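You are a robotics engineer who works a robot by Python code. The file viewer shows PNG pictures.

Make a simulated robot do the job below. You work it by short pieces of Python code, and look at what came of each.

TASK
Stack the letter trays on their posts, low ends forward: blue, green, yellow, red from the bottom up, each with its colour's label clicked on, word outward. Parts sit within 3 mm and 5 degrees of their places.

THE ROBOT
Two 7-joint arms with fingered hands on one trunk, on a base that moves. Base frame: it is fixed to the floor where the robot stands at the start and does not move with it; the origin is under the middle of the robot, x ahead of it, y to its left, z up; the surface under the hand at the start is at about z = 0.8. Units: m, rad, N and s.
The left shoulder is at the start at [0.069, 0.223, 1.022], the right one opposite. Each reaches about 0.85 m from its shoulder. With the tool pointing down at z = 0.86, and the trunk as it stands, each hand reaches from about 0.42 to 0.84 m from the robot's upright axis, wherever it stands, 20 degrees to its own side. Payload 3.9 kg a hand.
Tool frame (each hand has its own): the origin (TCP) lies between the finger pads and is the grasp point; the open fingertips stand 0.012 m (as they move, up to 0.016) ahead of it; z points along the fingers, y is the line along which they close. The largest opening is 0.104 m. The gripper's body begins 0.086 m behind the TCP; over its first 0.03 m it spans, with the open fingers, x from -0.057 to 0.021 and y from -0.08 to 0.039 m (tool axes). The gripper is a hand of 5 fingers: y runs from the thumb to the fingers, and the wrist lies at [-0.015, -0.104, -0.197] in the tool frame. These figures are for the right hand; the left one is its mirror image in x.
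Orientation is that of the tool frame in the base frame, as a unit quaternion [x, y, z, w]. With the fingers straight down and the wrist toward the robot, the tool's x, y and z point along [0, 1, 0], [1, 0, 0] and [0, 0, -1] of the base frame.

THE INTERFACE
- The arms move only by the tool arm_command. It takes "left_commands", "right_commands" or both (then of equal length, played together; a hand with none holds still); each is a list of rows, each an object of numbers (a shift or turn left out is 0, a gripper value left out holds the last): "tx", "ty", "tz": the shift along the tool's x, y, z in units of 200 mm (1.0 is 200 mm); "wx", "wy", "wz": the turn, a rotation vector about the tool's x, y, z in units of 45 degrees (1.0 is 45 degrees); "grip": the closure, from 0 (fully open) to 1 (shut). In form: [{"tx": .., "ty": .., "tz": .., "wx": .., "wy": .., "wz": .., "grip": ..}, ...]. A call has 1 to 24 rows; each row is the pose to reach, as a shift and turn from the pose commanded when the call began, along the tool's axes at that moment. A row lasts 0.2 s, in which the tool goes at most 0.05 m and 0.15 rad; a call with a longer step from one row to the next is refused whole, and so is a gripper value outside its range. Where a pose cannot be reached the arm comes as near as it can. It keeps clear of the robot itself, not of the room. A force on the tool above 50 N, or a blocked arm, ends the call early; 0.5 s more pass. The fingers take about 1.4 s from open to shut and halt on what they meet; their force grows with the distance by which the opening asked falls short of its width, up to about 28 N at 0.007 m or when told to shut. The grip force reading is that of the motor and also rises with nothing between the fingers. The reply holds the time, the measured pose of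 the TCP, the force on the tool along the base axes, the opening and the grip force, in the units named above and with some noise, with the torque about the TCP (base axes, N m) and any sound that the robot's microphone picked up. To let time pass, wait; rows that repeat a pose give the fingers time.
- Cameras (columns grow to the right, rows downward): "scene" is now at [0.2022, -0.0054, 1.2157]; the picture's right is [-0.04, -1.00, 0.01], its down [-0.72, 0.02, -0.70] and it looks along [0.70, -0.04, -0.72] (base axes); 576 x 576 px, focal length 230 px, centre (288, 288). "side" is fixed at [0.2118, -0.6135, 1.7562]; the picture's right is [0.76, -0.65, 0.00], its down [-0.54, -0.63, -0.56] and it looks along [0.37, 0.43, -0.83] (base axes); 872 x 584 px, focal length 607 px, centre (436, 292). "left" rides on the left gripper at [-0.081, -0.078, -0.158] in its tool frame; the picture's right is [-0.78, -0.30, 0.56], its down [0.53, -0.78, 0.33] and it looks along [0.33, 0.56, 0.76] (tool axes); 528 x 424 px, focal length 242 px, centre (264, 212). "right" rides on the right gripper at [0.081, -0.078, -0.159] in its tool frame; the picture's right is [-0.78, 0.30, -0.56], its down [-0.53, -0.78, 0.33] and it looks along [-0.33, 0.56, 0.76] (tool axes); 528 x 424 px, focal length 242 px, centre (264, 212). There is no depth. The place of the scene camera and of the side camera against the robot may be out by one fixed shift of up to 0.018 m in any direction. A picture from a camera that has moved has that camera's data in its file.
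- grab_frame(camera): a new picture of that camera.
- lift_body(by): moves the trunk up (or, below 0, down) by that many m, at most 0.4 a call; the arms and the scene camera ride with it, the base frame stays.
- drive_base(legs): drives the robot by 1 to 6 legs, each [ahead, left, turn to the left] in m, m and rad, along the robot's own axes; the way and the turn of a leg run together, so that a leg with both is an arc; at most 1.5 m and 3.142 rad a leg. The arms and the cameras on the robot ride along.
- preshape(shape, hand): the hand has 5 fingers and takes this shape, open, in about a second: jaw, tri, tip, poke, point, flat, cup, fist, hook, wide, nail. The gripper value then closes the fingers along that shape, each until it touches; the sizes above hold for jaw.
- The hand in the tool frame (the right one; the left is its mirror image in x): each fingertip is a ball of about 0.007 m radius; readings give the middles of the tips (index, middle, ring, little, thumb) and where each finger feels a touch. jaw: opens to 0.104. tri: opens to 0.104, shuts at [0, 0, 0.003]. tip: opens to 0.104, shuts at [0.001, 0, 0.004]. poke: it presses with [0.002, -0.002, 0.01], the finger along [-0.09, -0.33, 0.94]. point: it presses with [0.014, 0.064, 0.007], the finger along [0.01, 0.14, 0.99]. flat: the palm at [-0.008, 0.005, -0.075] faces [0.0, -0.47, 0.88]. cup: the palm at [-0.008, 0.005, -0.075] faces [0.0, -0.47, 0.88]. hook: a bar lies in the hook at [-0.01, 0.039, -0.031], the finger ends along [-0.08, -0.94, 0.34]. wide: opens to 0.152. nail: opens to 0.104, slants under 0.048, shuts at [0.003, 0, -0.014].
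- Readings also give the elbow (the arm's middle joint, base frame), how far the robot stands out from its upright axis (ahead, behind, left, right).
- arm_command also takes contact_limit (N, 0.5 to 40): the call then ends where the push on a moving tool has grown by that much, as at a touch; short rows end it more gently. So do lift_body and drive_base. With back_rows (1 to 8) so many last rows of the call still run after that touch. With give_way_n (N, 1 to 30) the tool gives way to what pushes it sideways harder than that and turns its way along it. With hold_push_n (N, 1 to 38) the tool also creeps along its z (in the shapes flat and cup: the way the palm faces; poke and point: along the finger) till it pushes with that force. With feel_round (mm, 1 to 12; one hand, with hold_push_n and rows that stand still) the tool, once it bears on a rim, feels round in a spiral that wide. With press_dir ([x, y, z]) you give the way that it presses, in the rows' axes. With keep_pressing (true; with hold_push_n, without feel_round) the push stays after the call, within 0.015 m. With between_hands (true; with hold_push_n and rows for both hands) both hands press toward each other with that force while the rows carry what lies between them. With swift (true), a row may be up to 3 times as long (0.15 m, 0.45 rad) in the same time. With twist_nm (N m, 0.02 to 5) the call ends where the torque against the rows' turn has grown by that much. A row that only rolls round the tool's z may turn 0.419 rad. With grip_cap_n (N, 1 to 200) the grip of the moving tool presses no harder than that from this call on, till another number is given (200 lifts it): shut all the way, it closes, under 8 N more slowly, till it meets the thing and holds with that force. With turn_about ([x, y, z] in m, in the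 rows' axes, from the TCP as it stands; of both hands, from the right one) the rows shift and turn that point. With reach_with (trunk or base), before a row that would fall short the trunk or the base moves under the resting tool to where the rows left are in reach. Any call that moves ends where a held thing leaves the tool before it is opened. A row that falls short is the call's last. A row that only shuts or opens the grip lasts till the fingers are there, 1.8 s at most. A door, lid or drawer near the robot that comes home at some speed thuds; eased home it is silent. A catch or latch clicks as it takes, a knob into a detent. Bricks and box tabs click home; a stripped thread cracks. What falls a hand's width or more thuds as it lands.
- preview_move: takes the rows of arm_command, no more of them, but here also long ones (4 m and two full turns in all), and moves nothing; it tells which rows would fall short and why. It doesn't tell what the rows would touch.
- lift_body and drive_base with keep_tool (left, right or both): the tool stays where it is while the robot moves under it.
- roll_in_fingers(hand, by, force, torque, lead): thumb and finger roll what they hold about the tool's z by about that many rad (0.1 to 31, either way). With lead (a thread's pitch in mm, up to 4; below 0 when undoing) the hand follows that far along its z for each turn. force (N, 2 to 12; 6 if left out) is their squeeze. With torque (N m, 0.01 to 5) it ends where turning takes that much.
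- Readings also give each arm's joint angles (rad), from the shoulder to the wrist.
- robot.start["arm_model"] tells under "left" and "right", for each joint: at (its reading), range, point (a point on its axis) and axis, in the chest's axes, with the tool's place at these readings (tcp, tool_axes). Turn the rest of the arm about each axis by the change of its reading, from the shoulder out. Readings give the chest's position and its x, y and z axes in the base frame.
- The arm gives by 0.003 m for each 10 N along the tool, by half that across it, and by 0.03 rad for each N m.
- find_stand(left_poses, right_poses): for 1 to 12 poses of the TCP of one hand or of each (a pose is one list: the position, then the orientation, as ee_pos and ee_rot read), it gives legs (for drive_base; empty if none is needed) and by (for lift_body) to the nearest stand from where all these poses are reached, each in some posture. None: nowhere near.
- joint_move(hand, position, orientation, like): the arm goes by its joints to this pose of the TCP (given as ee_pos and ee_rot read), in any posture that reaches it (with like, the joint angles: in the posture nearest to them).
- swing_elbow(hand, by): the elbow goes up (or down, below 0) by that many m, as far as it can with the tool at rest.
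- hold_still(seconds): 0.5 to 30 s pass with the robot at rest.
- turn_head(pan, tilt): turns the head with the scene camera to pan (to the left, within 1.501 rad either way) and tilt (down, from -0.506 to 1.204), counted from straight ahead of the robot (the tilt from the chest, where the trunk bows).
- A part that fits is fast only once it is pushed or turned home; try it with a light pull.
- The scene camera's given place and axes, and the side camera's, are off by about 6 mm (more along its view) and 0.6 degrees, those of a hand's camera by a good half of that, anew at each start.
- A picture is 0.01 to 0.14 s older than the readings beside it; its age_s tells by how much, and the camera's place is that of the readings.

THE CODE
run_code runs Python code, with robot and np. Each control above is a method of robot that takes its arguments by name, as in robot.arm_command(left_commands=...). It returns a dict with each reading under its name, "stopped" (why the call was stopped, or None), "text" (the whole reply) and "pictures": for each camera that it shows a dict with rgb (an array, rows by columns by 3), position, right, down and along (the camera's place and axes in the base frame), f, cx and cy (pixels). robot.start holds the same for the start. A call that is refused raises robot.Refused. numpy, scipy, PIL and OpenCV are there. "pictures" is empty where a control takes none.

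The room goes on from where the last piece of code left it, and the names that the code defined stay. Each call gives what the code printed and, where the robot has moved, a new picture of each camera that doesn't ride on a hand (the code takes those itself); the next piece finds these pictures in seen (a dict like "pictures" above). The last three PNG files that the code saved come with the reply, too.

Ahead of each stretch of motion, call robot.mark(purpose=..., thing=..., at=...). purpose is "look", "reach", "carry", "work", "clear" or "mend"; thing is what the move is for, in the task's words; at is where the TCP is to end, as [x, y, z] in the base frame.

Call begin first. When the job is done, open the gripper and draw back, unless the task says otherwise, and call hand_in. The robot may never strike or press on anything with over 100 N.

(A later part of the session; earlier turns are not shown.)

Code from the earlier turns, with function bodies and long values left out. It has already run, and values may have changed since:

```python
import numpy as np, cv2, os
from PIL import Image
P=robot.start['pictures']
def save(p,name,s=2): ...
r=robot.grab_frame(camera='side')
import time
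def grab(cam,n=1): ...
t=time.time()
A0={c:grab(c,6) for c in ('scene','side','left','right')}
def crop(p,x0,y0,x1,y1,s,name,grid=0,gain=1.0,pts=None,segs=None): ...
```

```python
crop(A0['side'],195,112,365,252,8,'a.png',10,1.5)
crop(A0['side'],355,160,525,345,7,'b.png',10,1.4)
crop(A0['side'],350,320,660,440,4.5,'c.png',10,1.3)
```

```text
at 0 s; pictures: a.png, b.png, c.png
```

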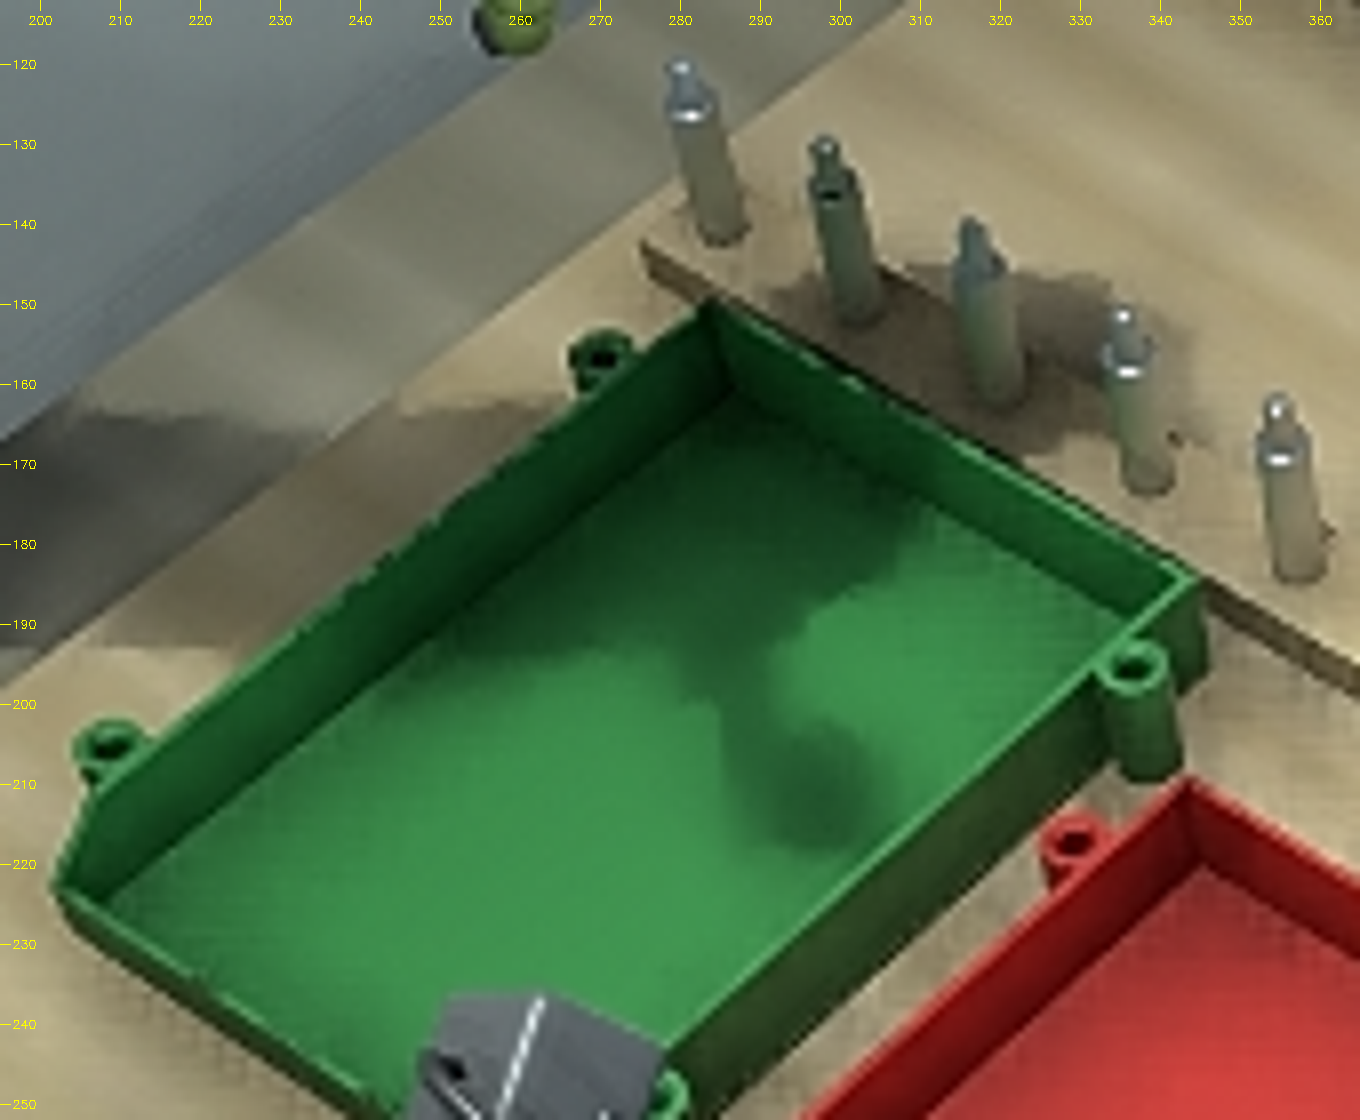

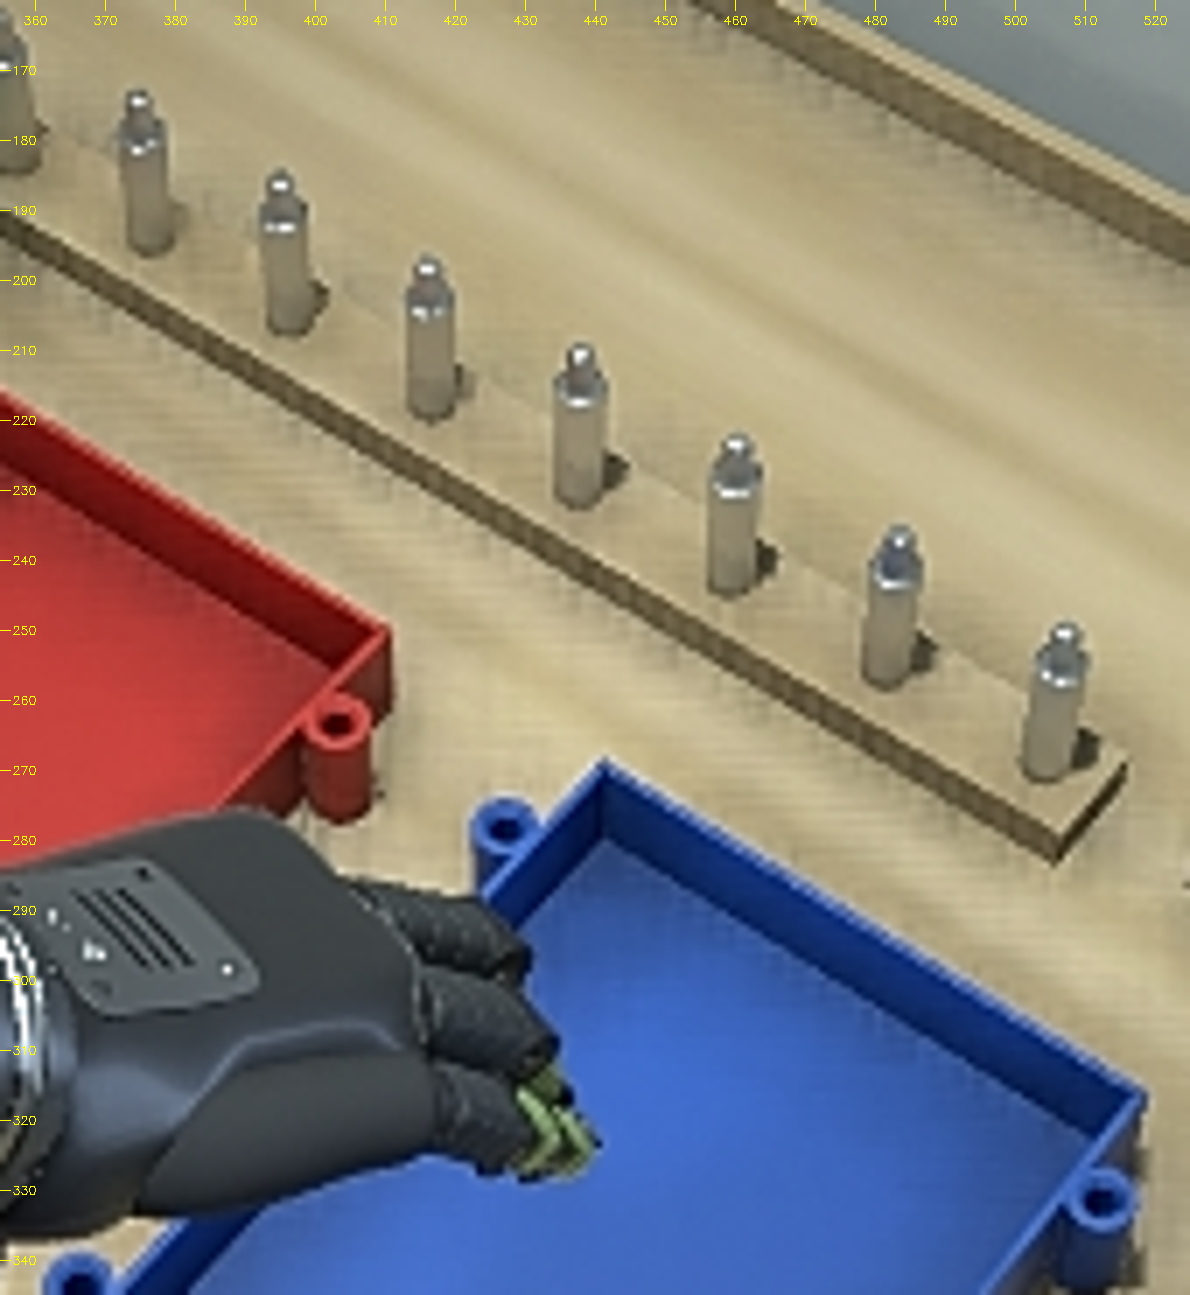

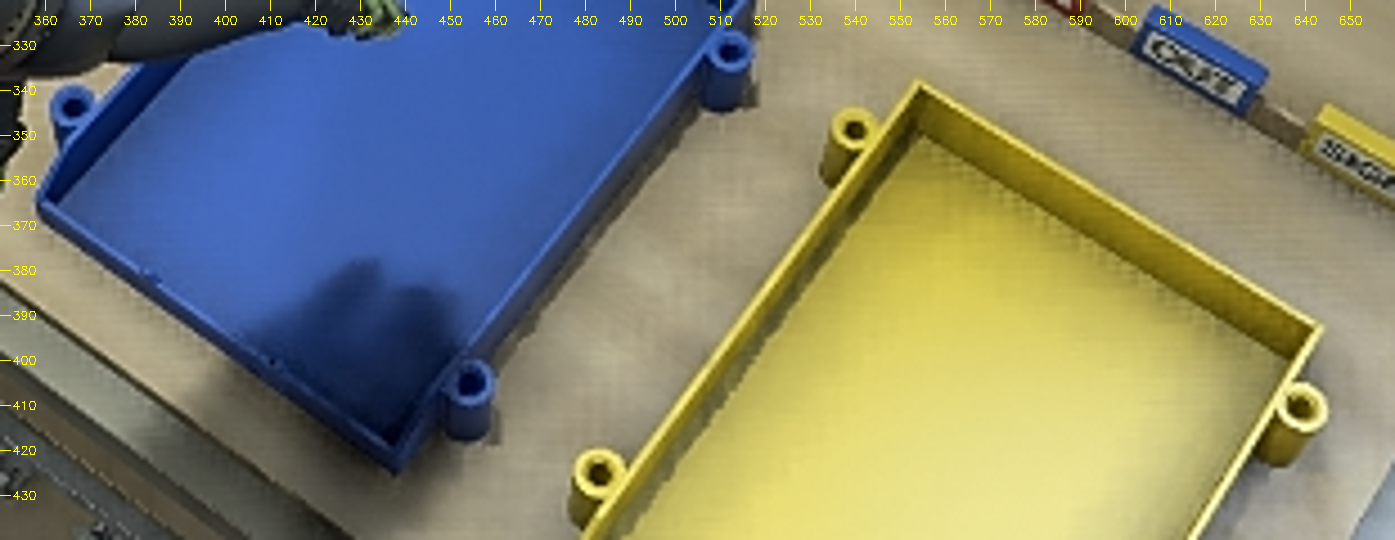

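```python
crop(A0['right'],20,0,250,170,6,'a.png',10,1.5)
crop(A0['right'],50,160,290,305,6,'b.png',10,1.5)
crop(A0['left'],245,130,528,424,4.5,'c.png',10,1.4)
```

```text
at 0 s; pictures: a.png, b.png, c.png
```

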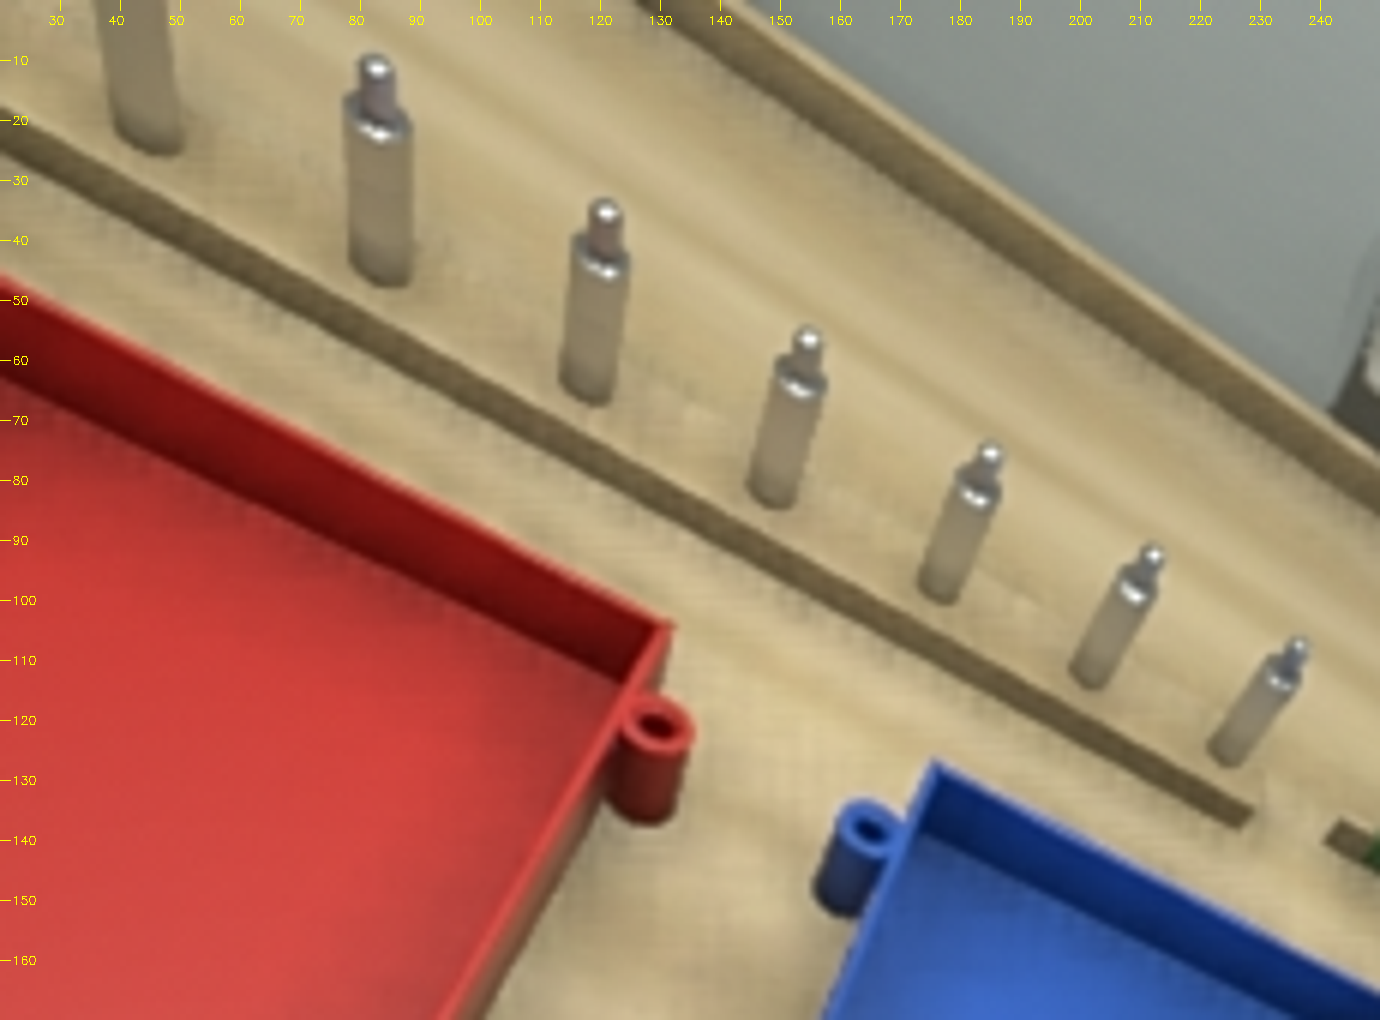

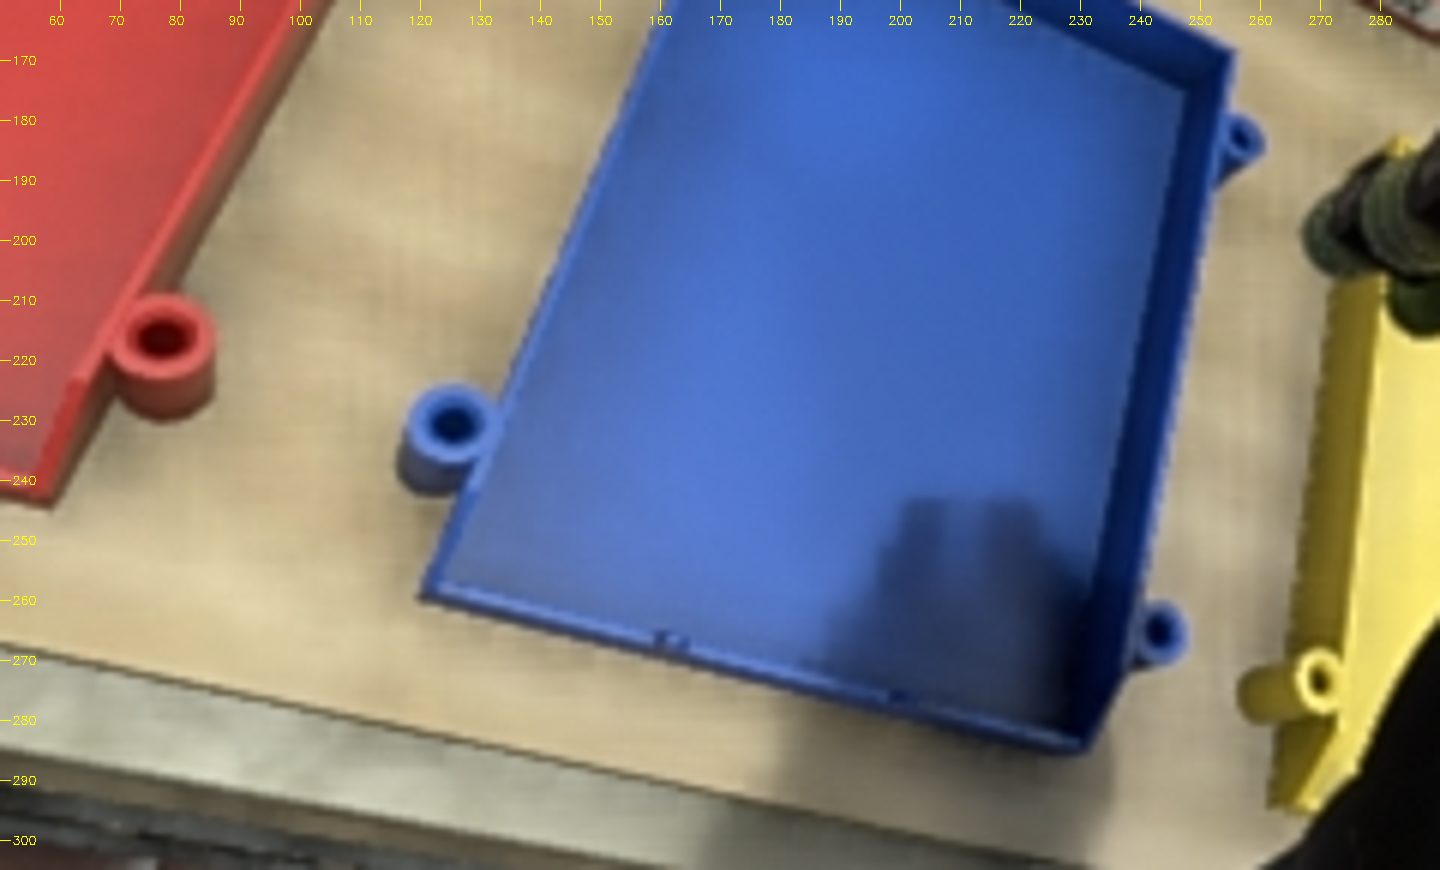

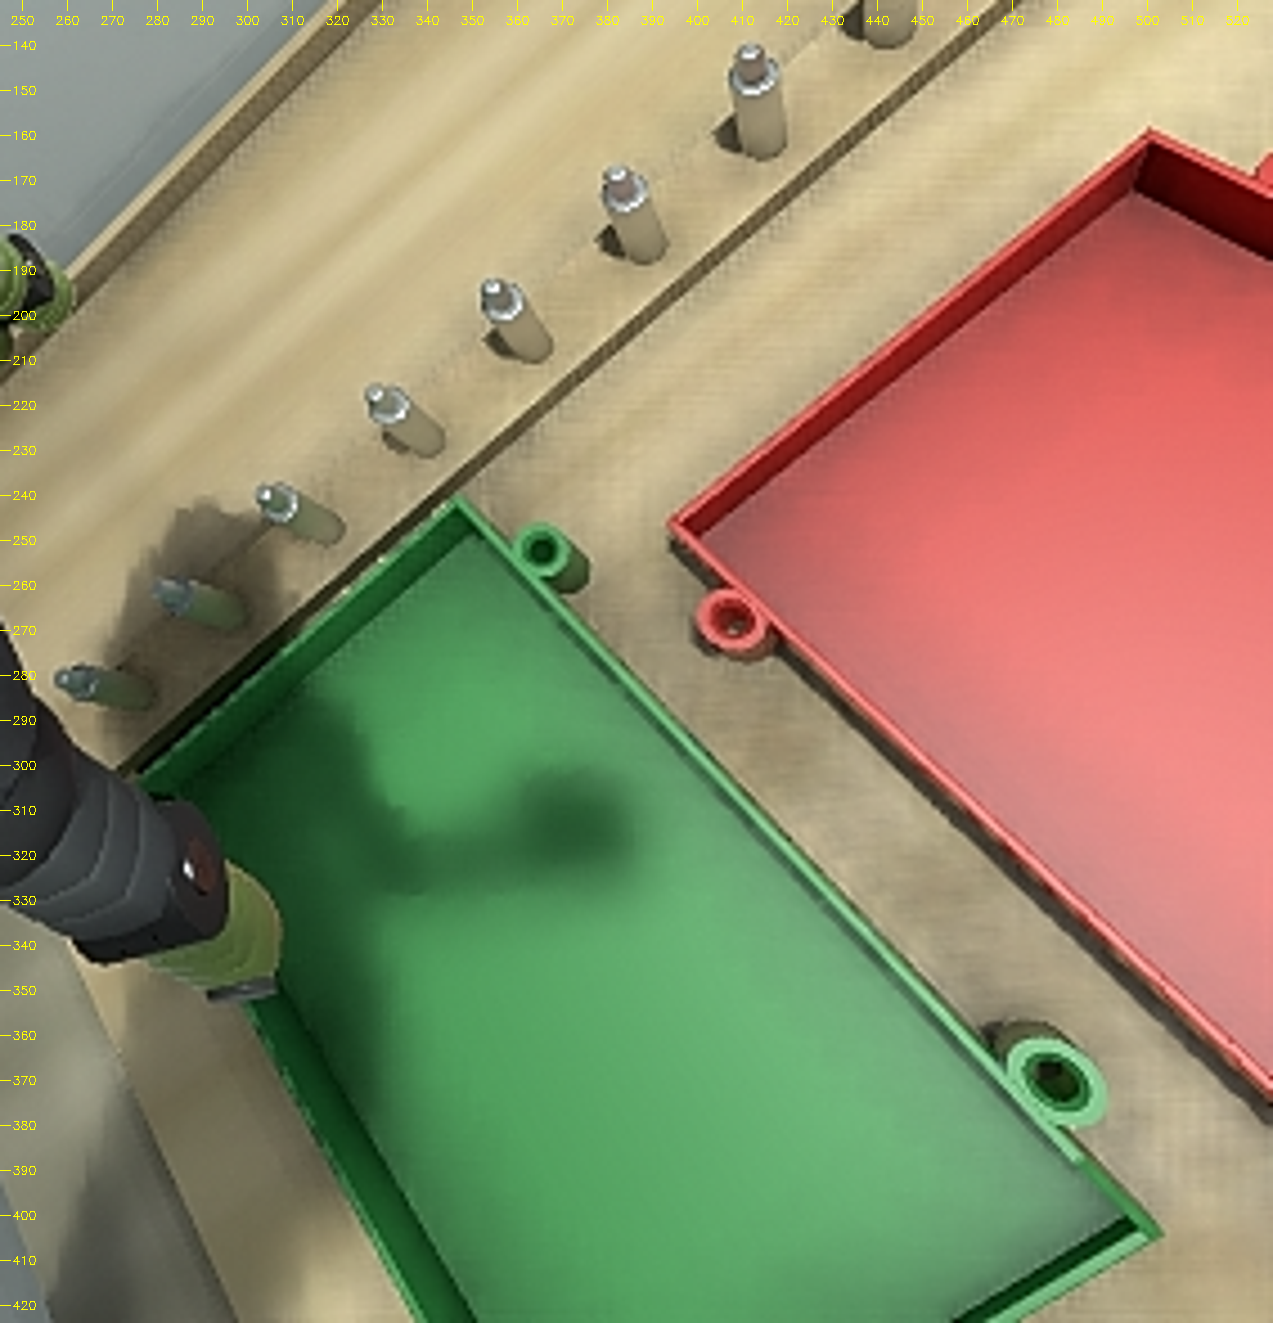

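```python
from scipy.spatial.transform import Rotation as Rot
from scipy.optimize import least_squares
np.set_printoptions(precision=4,suppress=True,linewidth=160)
obs0={
'scene':{'gBL':(132.25,286.9),'gBR':(218.1,271.6),'gFL':(115.0,354.75),'gFR':(224.1,330.4),'rBL':(231.25,284.1),'rFL':(240.9,351.25),'rBR':(309.6,270.25),'rFR':(339.0,328.4),'bBL':(331.5,266.6),'bFL':(365.4,322.1),'bBR':(398.25,255.0),'bFR':(445.6,304.0),'yBL':(416.9,251.4),'yBR':(474.0,241.4),'yFL':(467.5,298.1),
 'p1':(117.1,256),'p2':(142.25,252.5),'p3':(166.25,249.1),'p4':(189.25,245.9),'p5':(211.6,242.75),'p6':(233.4,239.4),'p7':(254.4,236.25),'p8':(274.5,233.9),'p9':(294.4,231),'p10':(313.4,228.1),'p11':(331.6,225.5),'p12':(349.6,223)},
'side':{'gBL':(270.4,156.6),'gBR':(336.5,195.4),'gFL':(208.75,205.1),'rBL':(329.25,217.1),'rBR':(403.3,262.9),'bBL':(427.1,278),'bBR':(512.3,331.1),'bFL':(366.2,343.3),'bFR':(454.4,405.1),'yBL':(540,348.7),'yBR':(639.3,410.2),'yFL':(483.1,424.9),'yFR':(586.6,497.4),
 'p1':(280.1,120.6),'p2':(298.25,130.25),'p3':(316.5,140.5),'p4':(335.4,151.4),'p5':(354.6,162.6),'p6':(374.7,174.1),'p7':(395.1,185.9),'p8':(416.1,198.1),'p9':(438,210.4),'p10':(460.4,223.4),'p11':(483.6,236.7),'p12':(507.4,250.4)},
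'right':{'rBR':(129.5,120.8),'bBL':(164.7,138),'p7':(82.7,10.8),'p8':(121,35),'p9':(154.8,56.2),'p10':(185.2,75.3),'p11':(212,92.2),'p12':(236.2,107.5),'rFR':(77.2,216.2),'bFL':(125.5,230.5),'bBR':(257,183),'bFR':(243.5,265.5),'yFL':(270.2,273.3)},
'left':{'gBR':(365.2,252.2),'gFR':(479.7,370.2),'rBL':(407.4,267.8),'p2':(259,281.1),'p3':(280.8,260.7),'p4':(303.9,239.8),'p5':(328.3,217.6),'p6':(354.3,194.2),'p7':(382.1,169.1),'p8':(411.8,141.7),'p9':(443.4,113),'p10':(477.1,82.1),'p11':(513.4,49.1)}}
def camR(p):
    M=np.array([p['right'],p['down'],p['along']],float).T
    U,_,Vt=np.linalg.svd(M); return U@Vt
def corr(p,d):
    R=camR(p); q=dict(p)
    R2=R@Rot.from_rotvec(d[3:6]).as_matrix()
    q['position']=np.array(p['position'])+R@d[:3]
    q['right'],q['down'],q['along']=R2.T
    return q
def proj(p,X):
    X=np.asarray(X,float); v=(X-p['position'])@np.array([p['right'],p['down'],p['along']]).T
    return np.stack([p['cx']+p['f']*v[...,0]/v[...,2],p['cy']+p['f']*v[...,1]/v[...,2]],-1)
def ray(p,uv):
    d=np.array(p['along'])+np.array(p['right'])*(uv[0]-p['cx'])/p['f']+np.array(p['down'])*(uv[1]-p['cy'])/p['f']
    return d/np.linalg.norm(d)
def onz(p,uv,z):
    d=ray(p,uv); return p['position']+d*(z-p['position'][2])/d[2]
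def tri(lst):
    A=np.zeros((3,3));b=np.zeros(3)
    for p,uv in lst:
        d=ray(p,uv);M=np.eye(3)-np.outer(d,d);A+=M;b+=M@p['position']
    return np.linalg.solve(A,b)
def Rz(a): return np.array([[np.cos(a),-np.sin(a),0],[np.sin(a),np.cos(a),0],[0,0,1]])
SG={'BL':(1,1),'BR':(1,-1),'FL':(-1,1),'FR':(-1,-1)}
def model(x):
    pts={}
    a,b,z=x[24:27]
    for i,t in enumerate('grby'):
        c=x[27+3*i:30+3*i]
        for k,s in SG.items():
            pts[t+k]=np.array([c[0],c[1],z])+Rz(c[2])@np.array([s[0]*a,s[1]*b,0])
    c=x[39:44]
    for i in range(12):
        pts['p%d'%(i+1)]=np.array([c[0],c[1],c[2]])+Rz(c[3])@np.array([0,-(i-5.5)*c[4],0])
    return pts
cams=['scene','side','left','right']
def res(x,show=False):
    pts=model(x);r=[]
    for i,c in enumerate(cams):
        q=corr(A0[c],x[6*i:6*i+6])
        for k,uv in obs0[c].items():
            e=proj(q,pts[k])-uv; r+=list(e/0.3)
            if show: print(c,k,e.round(2),end='; ')
        sp,sr=(0.012,0.01) if i<2 else (0.003,0.005)
        r+=list(x[6*i:6*i+3]/sp)+list(x[6*i+3:6*i+6]/sr)
    return np.array(r)
x0=np.zeros(44);x0[24:27]=[0.08,0.085,0.83]
for i,t in enumerate('grby'):
    x0[27+3*i:29+3*i]=np.mean([onz(A0['scene'],uv,0.83)[:2] for k,uv in obs0['scene'].items() if k[0]==t],0)
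x0[39:44]=[0.7,0.05,0.86,0.2,0.05]
s=least_squares(res,x0,loss='soft_l1');x=s.x
res(x,True);print()
print(x[:24].reshape(4,6));print(x[24:27]);print(x[27:39].reshape(4,3));print(x[39:])
print(np.sqrt(np.diag(np.linalg.inv(s.jac.T@s.jac))))
X0=x.copy()
```

```text
scene gBL [ 0.17 -0.53]; scene gBR [-0.2  -0.12]; scene gFL [-0.21  0.1 ]; scene gFR [ 0.19 -0.09]; scene rBL [0.15 0.14]; scene rFL [-0.09  0.01]; scene rBR [0.09 0.06]; scene rFR [-0.12 -0.01]; scene bBL [-0.02 -0.1 ]; scene bFL [0.09 0.19]; scene bBR [-0.1  -0.32]; scene bFR [-0.02 -0.32]; scene yBL [-0.18 -0.04]; scene yBR [ 0.16 -0.21]; scene yFL [-0.03  0.45]; scene p1 [-0.    0.07]; scene p2 [-0.18  0.03]; scene p3 [-0.09  0.01]; scene p4 [ 0.14 -0.08]; scene p5 [ 0.22 -0.11]; scene p6 [0.1  0.17]; scene p7 [0.04 0.34]; scene p8 [ 0.2  -0.18]; scene p9 [-0.09 -0.06]; scene p10 [-0.11  0.15]; scene p11 [0.08 0.14]; scene p12 [-0.1   0.12]; side gBL [-0.04 -0.07]; side gBR [0.18 0.07]; side gFL [0.02 0.2 ]; side rBL [ 0.03 -0.08]; side rBR [-0.01  0.23]; side bBL [0.05 0.12]; side bBR [0.05 0.21]; side bFL [-0.06  0.08]; side bFR [-0.13 -0.23]; side yBL [ 0.01 -0.18]; side yBR [-0.09  0.26]; side yFL [-0.05 -0.03]; side yFR [ 0.33 -0.06]; side p1 [ 0.18 -0.7 ]; side p2 [-0.12 -0.09]; side p3 [-0.03  0.19]; side p4 [-0.08  0.12]; side p5 [0.1  0.04]; side p6 [-0.07 -0.01]; side p7 [ 0.04 -0.03]; side p8 [ 0.14 -0.11]; side p9 [-0.02  0.08]; side p10 [-0.02 -0.06]; side p11 [-0.14 -0.1 ]; side p12 [-0.14 -0.13]; left gBR [0.03 0.18]; left gFR [-0.04  0.02]; left rBL [ 0.07 -0.01]; left p2 [-0.1 -0.2]; left p3 [-0.05  0.3 ]; left p4 [-0.02  0.13]; left p5 [0.1 0. ]; left p6 [ 0.15 -0.32]; left p7 [ 0.07 -0.46]; left p8 [-0.08  0.03]; left p9 [-0.11 -0.02]; left p10 [-0.    0.09]; left p11 [-0.01  0.03]; right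 rBR [-0.1  -0.14]; right bBL [0.25 0.09]; right p7 [-0.2   0.13]; right p8 [-0.1  -0.01]; right p9 [0.07 0.07]; right p10 [-0.07 -0.07]; right p11 [0.25 0.02]; right p12 [0.51 0.04]; right rFR [ 0.08 -0.08]; right bFL [-0.08  0.02]; right bBR [-0.1  -0.08]; right bFR [-0.08 -0.03]; right yFL [-0.05  0.03]; 
[[ 0.0014  0.0032 -0.0036 -0.0048  0.0023  0.0041]
 [-0.0013  0.0082  0.0012 -0.0036  0.0088 -0.0059]
 [-0.0005 -0.     -0.0008 -0.0073 -0.006   0.0007]
 [-0.0002 -0.0005  0.0009  0.0008  0.003   0.0028]]
[0.0844 0.0915 0.8538]
[[ 0.5035  0.206   0.2302]
 [ 0.5002 -0.0082  0.2173]
 [ 0.5513 -0.241   0.2164]
 [ 0.6026 -0.4736  0.2163]]
[0.6843 0.0768 0.8924 0.2162 0.0516]
[0.0026 0.0031 0.0026 0.0028 0.0029 0.0028 0.0045 0.0042 0.008  0.0031 0.0032 0.0033 0.0026 0.0024 0.0025 0.0052 0.005  0.003  0.0023 0.0026 0.0023 0.0032
 0.0033 0.0032 0.0009 0.001  0.0046 0.0031 0.0037 0.0041 0.0028 0.0023 0.004  0.0031 0.0029 0.004  0.0036 0.0048 0.0043 0.0041 0.0029 0.0043 0.0039 0.0005]
at 0 s; pictures: none, as the robot has not moved
```

```python
C0={c:corr(A0[c],X0[6*i:6*i+6]) for i,c in enumerate(cams)}
def loc(P,t):
    c=X0[27+3*'grby'.index(t):][:3]
    return Rz(c[2]).T@(P-np.array([c[0],c[1],0]))
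def T(name,t,**k):
    P=tri([(C0[c],uv) for c,uv in k.items()])
    e=[np.round(proj(C0[c],P)-uv,1) for c,uv in k.items()]
    print(name,P,loc(P,t) if t else '',e); return P
def cv(x0,y0,s,u,v): return (x0+u/s,y0+v/s)
T('blue back left top outer','b',scene=cv(240,220,8,714,298),side=cv(355,160,7,604,757),right=cv(20,0,6,934,756))
T('blue back right top outer','b',scene=cv(380,205,8,70,343),side=cv(355,160,7,1149,1096),right=cv(50,160,6,1238,50))
T('red back right top outer','r',scene=cv(240,220,8,502,338),side=cv(355,160,7,394,626),right=cv(20,0,6,676,622),left=cv(245,130,4.5,1150,126))
T('red back left top outer','r',scene=cv(100,230,8,1067,352),side=cv(195,112,8,1188,773),left=cv(245,130,4.5,665,523))
T('blue front left bottom outer','b',scene=cv(240,220,8,1068,997),right=cv(50,160,6,417,600),side=cv(350,320,4.5,37,211))
T('yellow front left bottom outer','y',scene=cv(380,205,8,750,912),side=cv(465,420,8,72,250))
T('yellow front left lip top','y',scene=cv(380,205,8,780,884),side=cv(465,420,8,76,226))
T('yellow front right lip top','y',scene=cv(380,205,8,1282,750),side=cv(465,420,8,835,760))
T('yellow nub L','y',scene=cv(380,205,8,958,820),side=cv(465,420,8,311,371))
T('yellow nub R','y',scene=cv(380,205,8,1130,780),side=cv(465,420,8,582,565))
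T('blue inner floor back left','b',side=cv(355,160,7,604,838),right=cv(20,0,6,918,832))
T('blue inner floor back right','b',scene=cv(380,205,8,42,420),right=cv(50,160,6,1186,93))
T('p12 base',None,scene=cv(240,220,8,846,168),side=cv(355,160,7,1048,762),right=cv(20,0,6,1228,750))
T('p12 shoulder',None,scene=cv(240,220,8,868,62),side=cv(355,160,7,1062,662),right=cv(20,0,6,1284,672))
T('p9 base',None,side=cv(355,160,7,577,490),right=cv(20,0,6,773,490),left=cv(400,30,8,344,850))
T('p9 shoulder',None,side=cv(355,160,7,580,385),right=cv(20,0,6,801,375),left=cv(400,30,8,345,712))
T('rack front right bottom',None,scene=cv(240,220,8,900,218),side=cv(355,160,7,1056,866),right=cv(20,0,6,1241,832))
T('rack front right top',None,scene=cv(240,220,8,903,187),side=cv(355,160,7,1057,836),right=cv(20,0,6,1254,809))
T('rail left top',None,scene=cv(240,220,8,960,145),side=cv(515,265,8,80,135),right=cv(20,0,6,1338,818))
T('rail left bottom',None,scene=cv(240,220,8,955,184),side=cv(515,265,8,76,174),right=cv(20,0,6,1325,841))
T('green lab top front left',None,scene=cv(240,220,8,1005,105),side=cv(515,265,8,143,143))
T('green lab top front right',None,scene=cv(240,220,8,1138,90),side=cv(515,265,8,335,253))
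T('yellow lab top front left',None,scene=cv(380,205,8,408,148),side=cv(515,265,8,1019,655))
T('yellow lab top front right',None,scene=cv(380,205,8,523,133),side=cv(515,265,8,1235,781))
crop(A0['right'],235,125,325,185,14,'a.png',10,1.5)
```

```text
blue back left top outer [ 0.6478 -0.1338  0.8553] [0.1172 0.0839 0.8553] [array([0.1, 0. ]), array([ 0.1, -0.1]), array([-0.2, -0. ])]
blue back right top outer [ 0.6837 -0.2986  0.8537] [ 0.1169 -0.0847  0.8537] [array([-0. , -0.1]), array([ 0.1, -0.2]), array([-0.1,  0.3])]
red back right top outer [ 0.633  -0.0654  0.8547] [ 0.1173 -0.0845  0.8547] [array([-0.1, -0.3]), array([0. , 0.3]), array([-0.1,  0.2]), array([-0.1,  0.1])]
red back left top outer [0.5966 0.0992 0.8537] [0.1172 0.0841 0.8537] [array([-0.1, -0. ]), array([0., 0.]), array([ 0.1, -0.1])]
blue front left bottom outer [ 0.4185 -0.1837  0.8248] [-0.1174  0.0844  0.8248] [array([-0.1, -0.5]), array([-0.4, -0.2]), array([-0.2,  0.7])]
yellow front left bottom outer [ 0.4706 -0.417   0.8213] [-0.1168  0.0836  0.8213] [array([0., 0.]), array([ 0., -0.])]
yellow front left lip top [ 0.4704 -0.4169  0.8343] [-0.1169  0.0837  0.8343] [array([-0.1, -0.1]), array([-0.1,  0.2])]
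yellow front right lip top [ 0.5068 -0.5808  0.8381] [-0.1165 -0.0841  0.8381] [array([-0.1, -0.1]), array([-0.1,  0.1])]
yellow nub L [ 0.4829 -0.4682  0.8425] [-0.1157  0.0309  0.8425] [array([-0. , -0.1]), array([-0. ,  0.1])]
yellow nub R [ 0.4961 -0.5267  0.8407] [-0.1154 -0.029   0.8407] [array([-0.1, -0.1]), array([-0.1,  0.2])]
blue inner floor back left [ 0.643  -0.1398  0.8286] [0.1112 0.0792 0.8286] [array([-0. ,  0.2]), array([ 0. , -0.2])]
blue inner floor back right [ 0.6796 -0.2966  0.8249] [ 0.1134 -0.0819  0.8249] [array([-0.1, -0.1]), array([-0. ,  0.2])]
p12 base [ 0.7466 -0.201   0.8352]  [array([-0.1, -0.3]), array([0.1, 0.1]), array([-0.2,  0.3])]
p12 shoulder [ 0.7459 -0.2005  0.8787]  [array([ 0. , -0.3]), array([0.1, 0.3]), array([-0.3,  0. ])]
p9 base [ 0.7122 -0.0494  0.8362]  [array([ 0.3, -0.2]), array([-0.4, -0. ]), array([0.3, 0. ])]
p9 shoulder [ 0.7121 -0.0491  0.8796]  [array([ 0.1, -0. ]), array([-0.2, -0. ]), array([ 0.1, -0.2])]
rack front right bottom [ 0.7326 -0.2204  0.8218]  [array([0., 0.]), array([ 0. , -0.1]), array([-0.,  0.])]
rack front right top [ 0.7325 -0.219   0.8348]  [array([0.1, 0.2]), array([ 0.1, -0.3]), array([-0.1, -0. ])]
rail left top [ 0.7551 -0.2456  0.8358]  [array([0.3, 0.4]), array([ 0.1, -0.5]), array([-0. , -0.2])]
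rail left bottom [ 0.7555 -0.2473  0.8206]  [array([ 0.2, -0.2]), array([ 0.3, -0.2]), array([-0.5,  0.2])]
green lab top front left [ 0.7582 -0.2605  0.849 ]  [array([0.5, 0.8]), array([ 0.2, -1.5])]
green lab top front right [ 0.7672 -0.3108  0.8501]  [array([0.2, 0.3]), array([ 0.1, -0.5])]
yellow lab top front left [ 0.8034 -0.4742  0.8502]  [array([0.3, 0.4]), array([ 0.2, -0.9])]
yellow lab top front right [ 0.8124 -0.523   0.8512]  [array([0.1, 0.2]), array([ 0.1, -0.4])]
at 0 s; pictures: a.png
```

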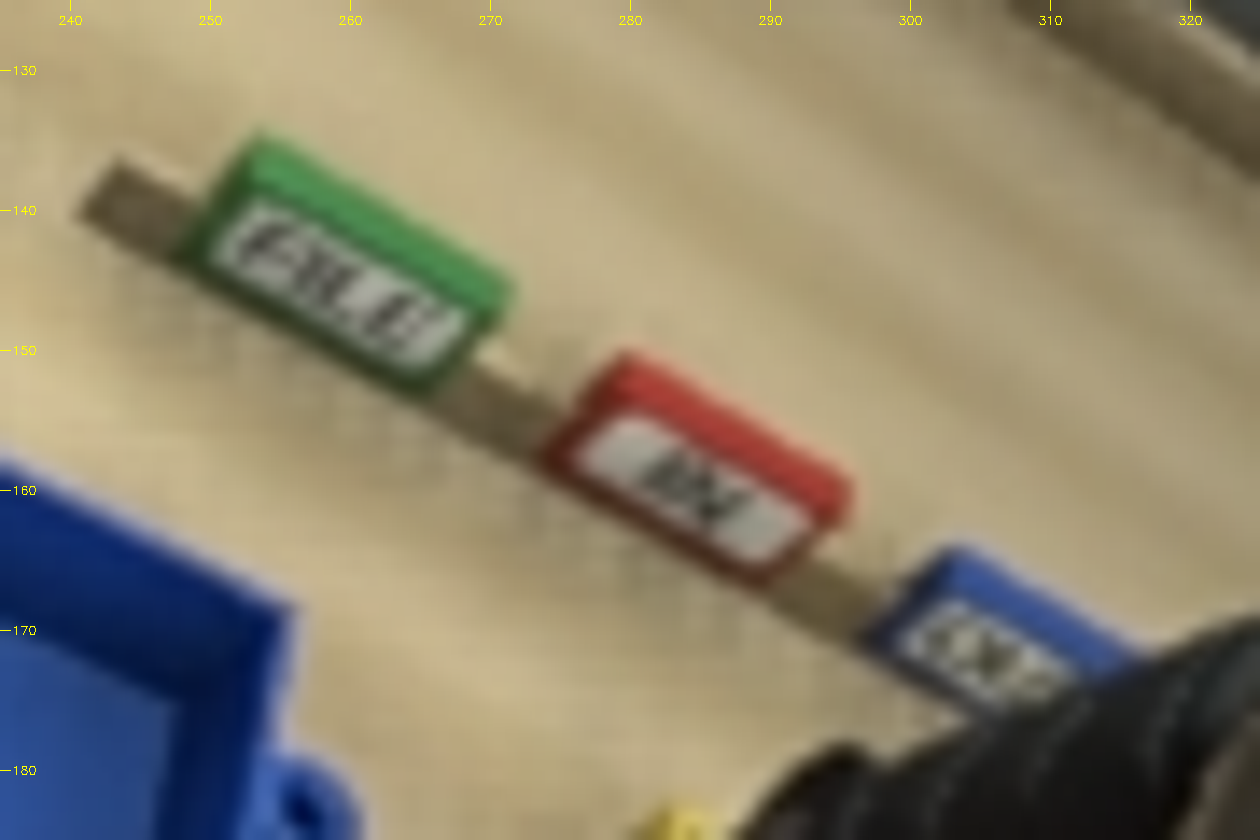

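```python
TH=0.2163; O=np.array([0.5513,-0.241,0.0])
def toT(P): return (np.asarray(P)-O)@Rz(TH)
def W(u,v,z): return O+Rz(TH)@np.array([u,v,z])
for n,uv in dict(board_fl=(57,444),board_bl=(130,240),table_fr=(575,317),tab_front=(0,481),tab_front2=(300,392),tab_bl=(104,243),tab_l=(0,478)).items():
    print(n,toT(onz(C0['scene'],uv,0.82)))
for n,uv in dict(board_fr=(585,551),board_br=(727,305),table_br=(768,320),table_fl=(117,224),table_bl=(316,77),tab_front=(560,565)).items():
    print(n,toT(onz(C0['side'],uv,0.815)))
print('base front',onz(C0['scene'],(290,487),0.25),onz(C0['scene'],(290,487),0.3),onz(C0['scene'],(290,487),0.15))
print('cab floor',toT(onz(C0['scene'],(185,494),0.0)),toT(onz(C0['scene'],(428,412),0.0)))
print('wall floor',toT(onz(C0['scene'],(168,560),0.0)),toT(onz(C0['scene'],(170,500),0.0)))
print('sill',toT(tri([(C0['scene'],(319,190)),(C0['side'],(565,189))])))
print('robot',toT([0,0,0]))
AM=robot.start['arm_model']
def fk(hand,q,full=False):
    m=AM[hand];R=np.eye(3);t=np.zeros(3);pts=[];axs=[]
    for i in range(7):
        a=np.array(m['axis'][i]);a/=np.linalg.norm(a);p=np.array(m['point'][i])
        pts.append(R@p+t);axs.append(R@a)
        Ri=Rot.from_rotvec(a*(q[i]-m['at'][i])).as_matrix()
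        t=R@(p-Ri@p)+t;R=R@Ri
    Pp=R@np.array(m['tcp'])+t;Rt=R@np.array(m['tool_axes']).T
    return (Pp,Rt,np.array(pts),np.array(axs)) if full else (Pp,Rt)
S=robot.start
Rc=np.array(S['chest axes']).T;pc=np.array(S['chest position'])
for h in ('left','right'):
    p,R,pts,ax=fk(h,S[h+'_joint angles'],True);print(pc+Rc@p,S[h+'_ee_pos']);print(pc+pts@Rc.T)
def Rdown(yaw,pitch=0,roll=0):
    # yaw: heading of tool y; pitch>0 tips fingers forward (toward tool y)
    R0=np.array([[0,1,0],[1,0,0],[0,0,-1.]])
    return Rz(yaw)@R0@Rot.from_rotvec([-pitch,0,0]).as_matrix()@Rot.from_rotvec([0,roll,0]).as_matrix()
def pose(p,R): return list(map(float,p))+list(map(float,Rot.from_matrix(R).as_quat()))
Rf=Rdown(TH)
print(robot.find_stand(right_poses=[pose(W(0.2,v,0.845),Rf) for v in (-0.09,-0.163,-0.236,-0.309)]+[pose(W(-0.116,v,0.845),Rf) for v in (0,-0.238)]))
```

```text
board_fl [-0.1439  0.6049  0.82  ]
board_bl [0.3829 0.6052 0.82  ]
table_fr [-0.1676 -0.3729  0.82  ]
tab_front [-0.1713  0.6601  0.82  ]
tab_front2 [-0.1646  0.2461  0.82  ]
tab_bl [0.3852 0.675  0.82  ]
tab_l [-0.1677  0.6618  0.82  ]
board_fr [-0.1388 -0.3664  0.815 ]
board_br [ 0.393  -0.3671  0.815 ]
table_br [ 0.4073 -0.4391  0.815 ]
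table_fl [-0.164   0.6794  0.815 ]
table_bl [0.4168 0.6853 0.815 ]
tab_front [-0.1769 -0.347   0.815 ]
base front [ 0.2496 -0.0223  0.25  ] [ 0.2469 -0.0214  0.3   ] [ 0.2551 -0.0239  0.15  ]
cab floor [-0.1484  0.6756  0.    ] [-0.1433 -0.448   0.    ]
wall floor [-0.3095  0.725   0.    ] [-0.1515  0.731   0.    ]
sill [0.4072 0.0007 0.8875]
robot [-0.4867  0.3537  0.    ]
[0.5755 0.1798 1.074 ] [0.5763, 0.1783, 1.0721]
[[0.0692 0.1535 1.0218]
 [0.0692 0.223  1.0217]
 [0.1563 0.2687 1.0236]
 [0.3652 0.3633 1.0429]
 [0.4112 0.3158 1.1162]
 [0.4713 0.1948 1.2713]
 [0.5043 0.1948 1.2273]]
[ 0.4192 -0.2731  1.0528] [0.4193, -0.2735, 1.051]
[[ 0.0693 -0.1536  1.0217]
 [ 0.0693 -0.2231  1.0217]
 [ 0.0696 -0.3039  1.0777]
 [ 0.0874 -0.4864  1.2168]
 [ 0.1663 -0.4304  1.237 ]
 [ 0.3144 -0.2884  1.2499]
 [ 0.3475 -0.2883  1.2061]]
{'stopped': None, 'text': 'legs: [[0.075, -0.375, 0.0], [0.0, 0.0, 1.047]]\nby: 0.2', 'legs': [[0.075, -0.375, 0.0], [0.0, 0.0, 1.047]], 'by': 0.2, 'pictures': {}}
at 0 s; pictures: scene, side
```

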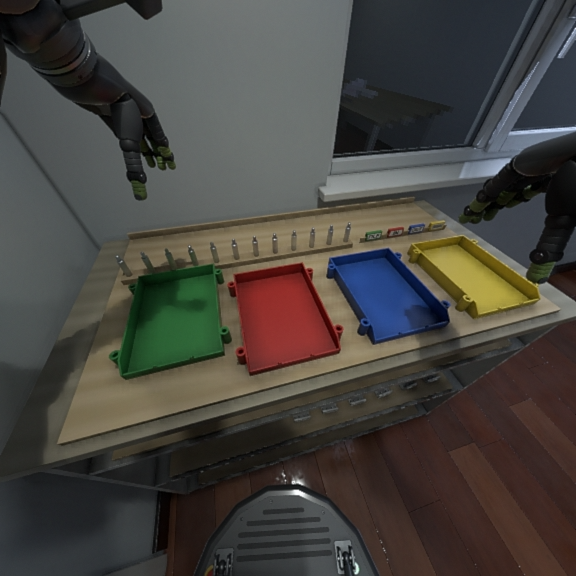

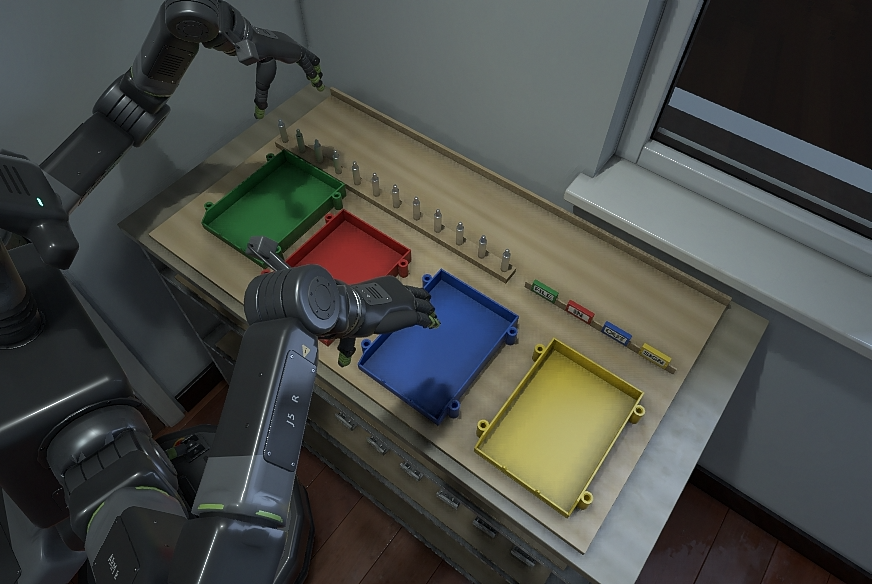

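```python
def ik(hand,Pc,Rtc,q0,iters=60,wn=0.0):
    rg=np.array(AM[hand]['range']);q=np.clip(np.array(q0,float),rg[:,0],rg[:,1])
    for it in range(iters):
        p,R,pts,ax=fk(hand,q,True)
        e=np.r_[Pc-p,0.25*Rot.from_matrix(Rtc@R.T).as_rotvec()]
        J=np.r_[np.cross(ax,p-pts).T,0.25*ax.T]
        if np.linalg.norm(e)<2e-4 and (wn==0 or it>25): break
        mid=rg.mean(1);hw=(rg[:,1]-rg[:,0])/2
        free=np.ones(7,bool)
        for _ in range(3):
            Jf=J*free
            Ji=Jf.T@np.linalg.inv(Jf@Jf.T+1e-4*np.eye(6))
            g=-wn*((q-mid)/hw)**7
            dq=Ji@e+(np.diag(free*1.0)-Ji@Jf)@g*(it<iters-8)
            hit=((q+dq<rg[:,0])|(q+dq>rg[:,1]))&free
            if not hit.any(): break
            free&=~hit
        m=np.abs(dq).max()
        if m>0.3: dq*=0.3/m
        q=np.clip(q+dq,rg[:,0],rg[:,1])
    p,R=fk(hand,q)
    err=np.linalg.norm(np.r_[Pc-p,0.25*Rot.from_matrix(Rtc@R.T).as_rotvec()])
    return q,err,np.min(np.minimum(q-rg[:,0],rg[:,1]-q))
qR=np.array(S['right_joint angles']);qL=np.array(S['left_joint angles'])
def reach(hand,p,R,dz=0,q0=None):
    Pc=Rc.T@(np.array(p)-pc-[0,0,dz]);Rt=Rc.T@R
    return ik(hand,Pc,Rt,q0 if q0 is not None else (qR if hand=='right' else qL),wn=0.3)
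t=time.time()
for dz in (0,0.12):
  for yaw in (0,np.pi/2):
    print('right dz',dz,'yaw',yaw)
    ys=np.arange(0.3,-0.55,-0.1);print('     ',' '.join('%5.1f'%y for y in ys))
    for xx in (0.8,0.75,0.7,0.6,0.5,0.45,0.4,0.35):
        row=[]
        for y in ys:
            q,e,m=reach('right',[xx,y,0.85],Rdown(yaw),dz)
            row.append('%5.2f'%m if e<0.002 else '    -')
        print('%5.2f'%xx,' '.join(row))
print(time.time()-t)
```

```text
right dz 0 yaw 0
        0.3   0.2   0.1  -0.0  -0.1  -0.2  -0.3  -0.4  -0.5
 0.80     -     -     -     -     -     -     -     -     -
 0.75     -     -     -     -     -     -     -  0.02     -
 0.70     -     -     -     -     -     -  0.09  0.18  0.10
 0.60     -     -     -     -     -  0.13  0.29  0.41  0.51
 0.50     -     -     -     -     -  0.26  0.38  0.53  0.78
 0.45     -     -     -     -  0.04  0.15  0.20  0.37  0.63
 0.40     -     -     -     -  0.03     -  0.04  0.22  0.50
 0.35     -     -     -     -     -     -     -  0.10  0.39
right dz 0 yaw 1.5707963267948966
        0.3   0.2   0.1  -0.0  -0.1  -0.2  -0.3  -0.4  -0.5
 0.80     -     -     -     -     -     -     -     -     -
 0.75     -     -     -     -     -     -     -     -     -
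 0.70     -     -     -     -     -     -     -     -     -
 0.60     -     -     -     -     -     -     -     -     -
 0.50     -     -     -     -  0.13  0.25  0.30  0.30     -
 0.45     -     -     -     -  0.21  0.35  0.44  0.43  0.39
 0.40     -     -     -     -  0.27  0.44  0.52  0.52  0.20
 0.35     -     -     -     -  0.22  0.26  0.41  0.37  0.39
right dz 0.12 yaw 0
        0.3   0.2   0.1  -0.0  -0.1  -0.2  -0.3  -0.4  -0.5
 0.80     -     -     -     -     -     -     -     -     -
 0.75     -     -     -     -     -     -     -     -     -
 0.70     -     -     -     -     -     -     -  0.02     -
 0.60     -     -     -     -     -     -  0.20  0.31  0.25
 0.50     -     -     -     -     -  0.16  0.38  0.57  0.82
 0.45     -     -     -     -     -  0.20  0.25  0.42  0.67
 0.40     -     -     -     -     -  0.04  0.10  0.27  0.54
 0.35     -     -     -     -     -     -     -  0.15  0.43
right dz 0.12 yaw 1.5707963267948966
        0.3   0.2   0.1  -0.0  -0.1  -0.2  -0.3  -0.4  -0.5
 0.80     -     -     -     -     -     -     -     -     -
 0.75     -     -     -     -     -     -     -     -     -
 0.70     -     -     -     -     -     -     -     -     -
 0.60     -     -     -     -     -     -     -     -     -
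 0.50     -     -     -     -     -     -     -     -  0.28
 0.45     -     -     -     -     -  0.16  0.22  0.23  0.34
 0.40     -     -     -     -  0.15  0.25  0.37  0.55  0.38
 0.35     -     -     -     -  0.17  0.31  0.45  0.56  0.54
16.587333917617798
at 0 s; pictures: none, as the robot has not moved
```

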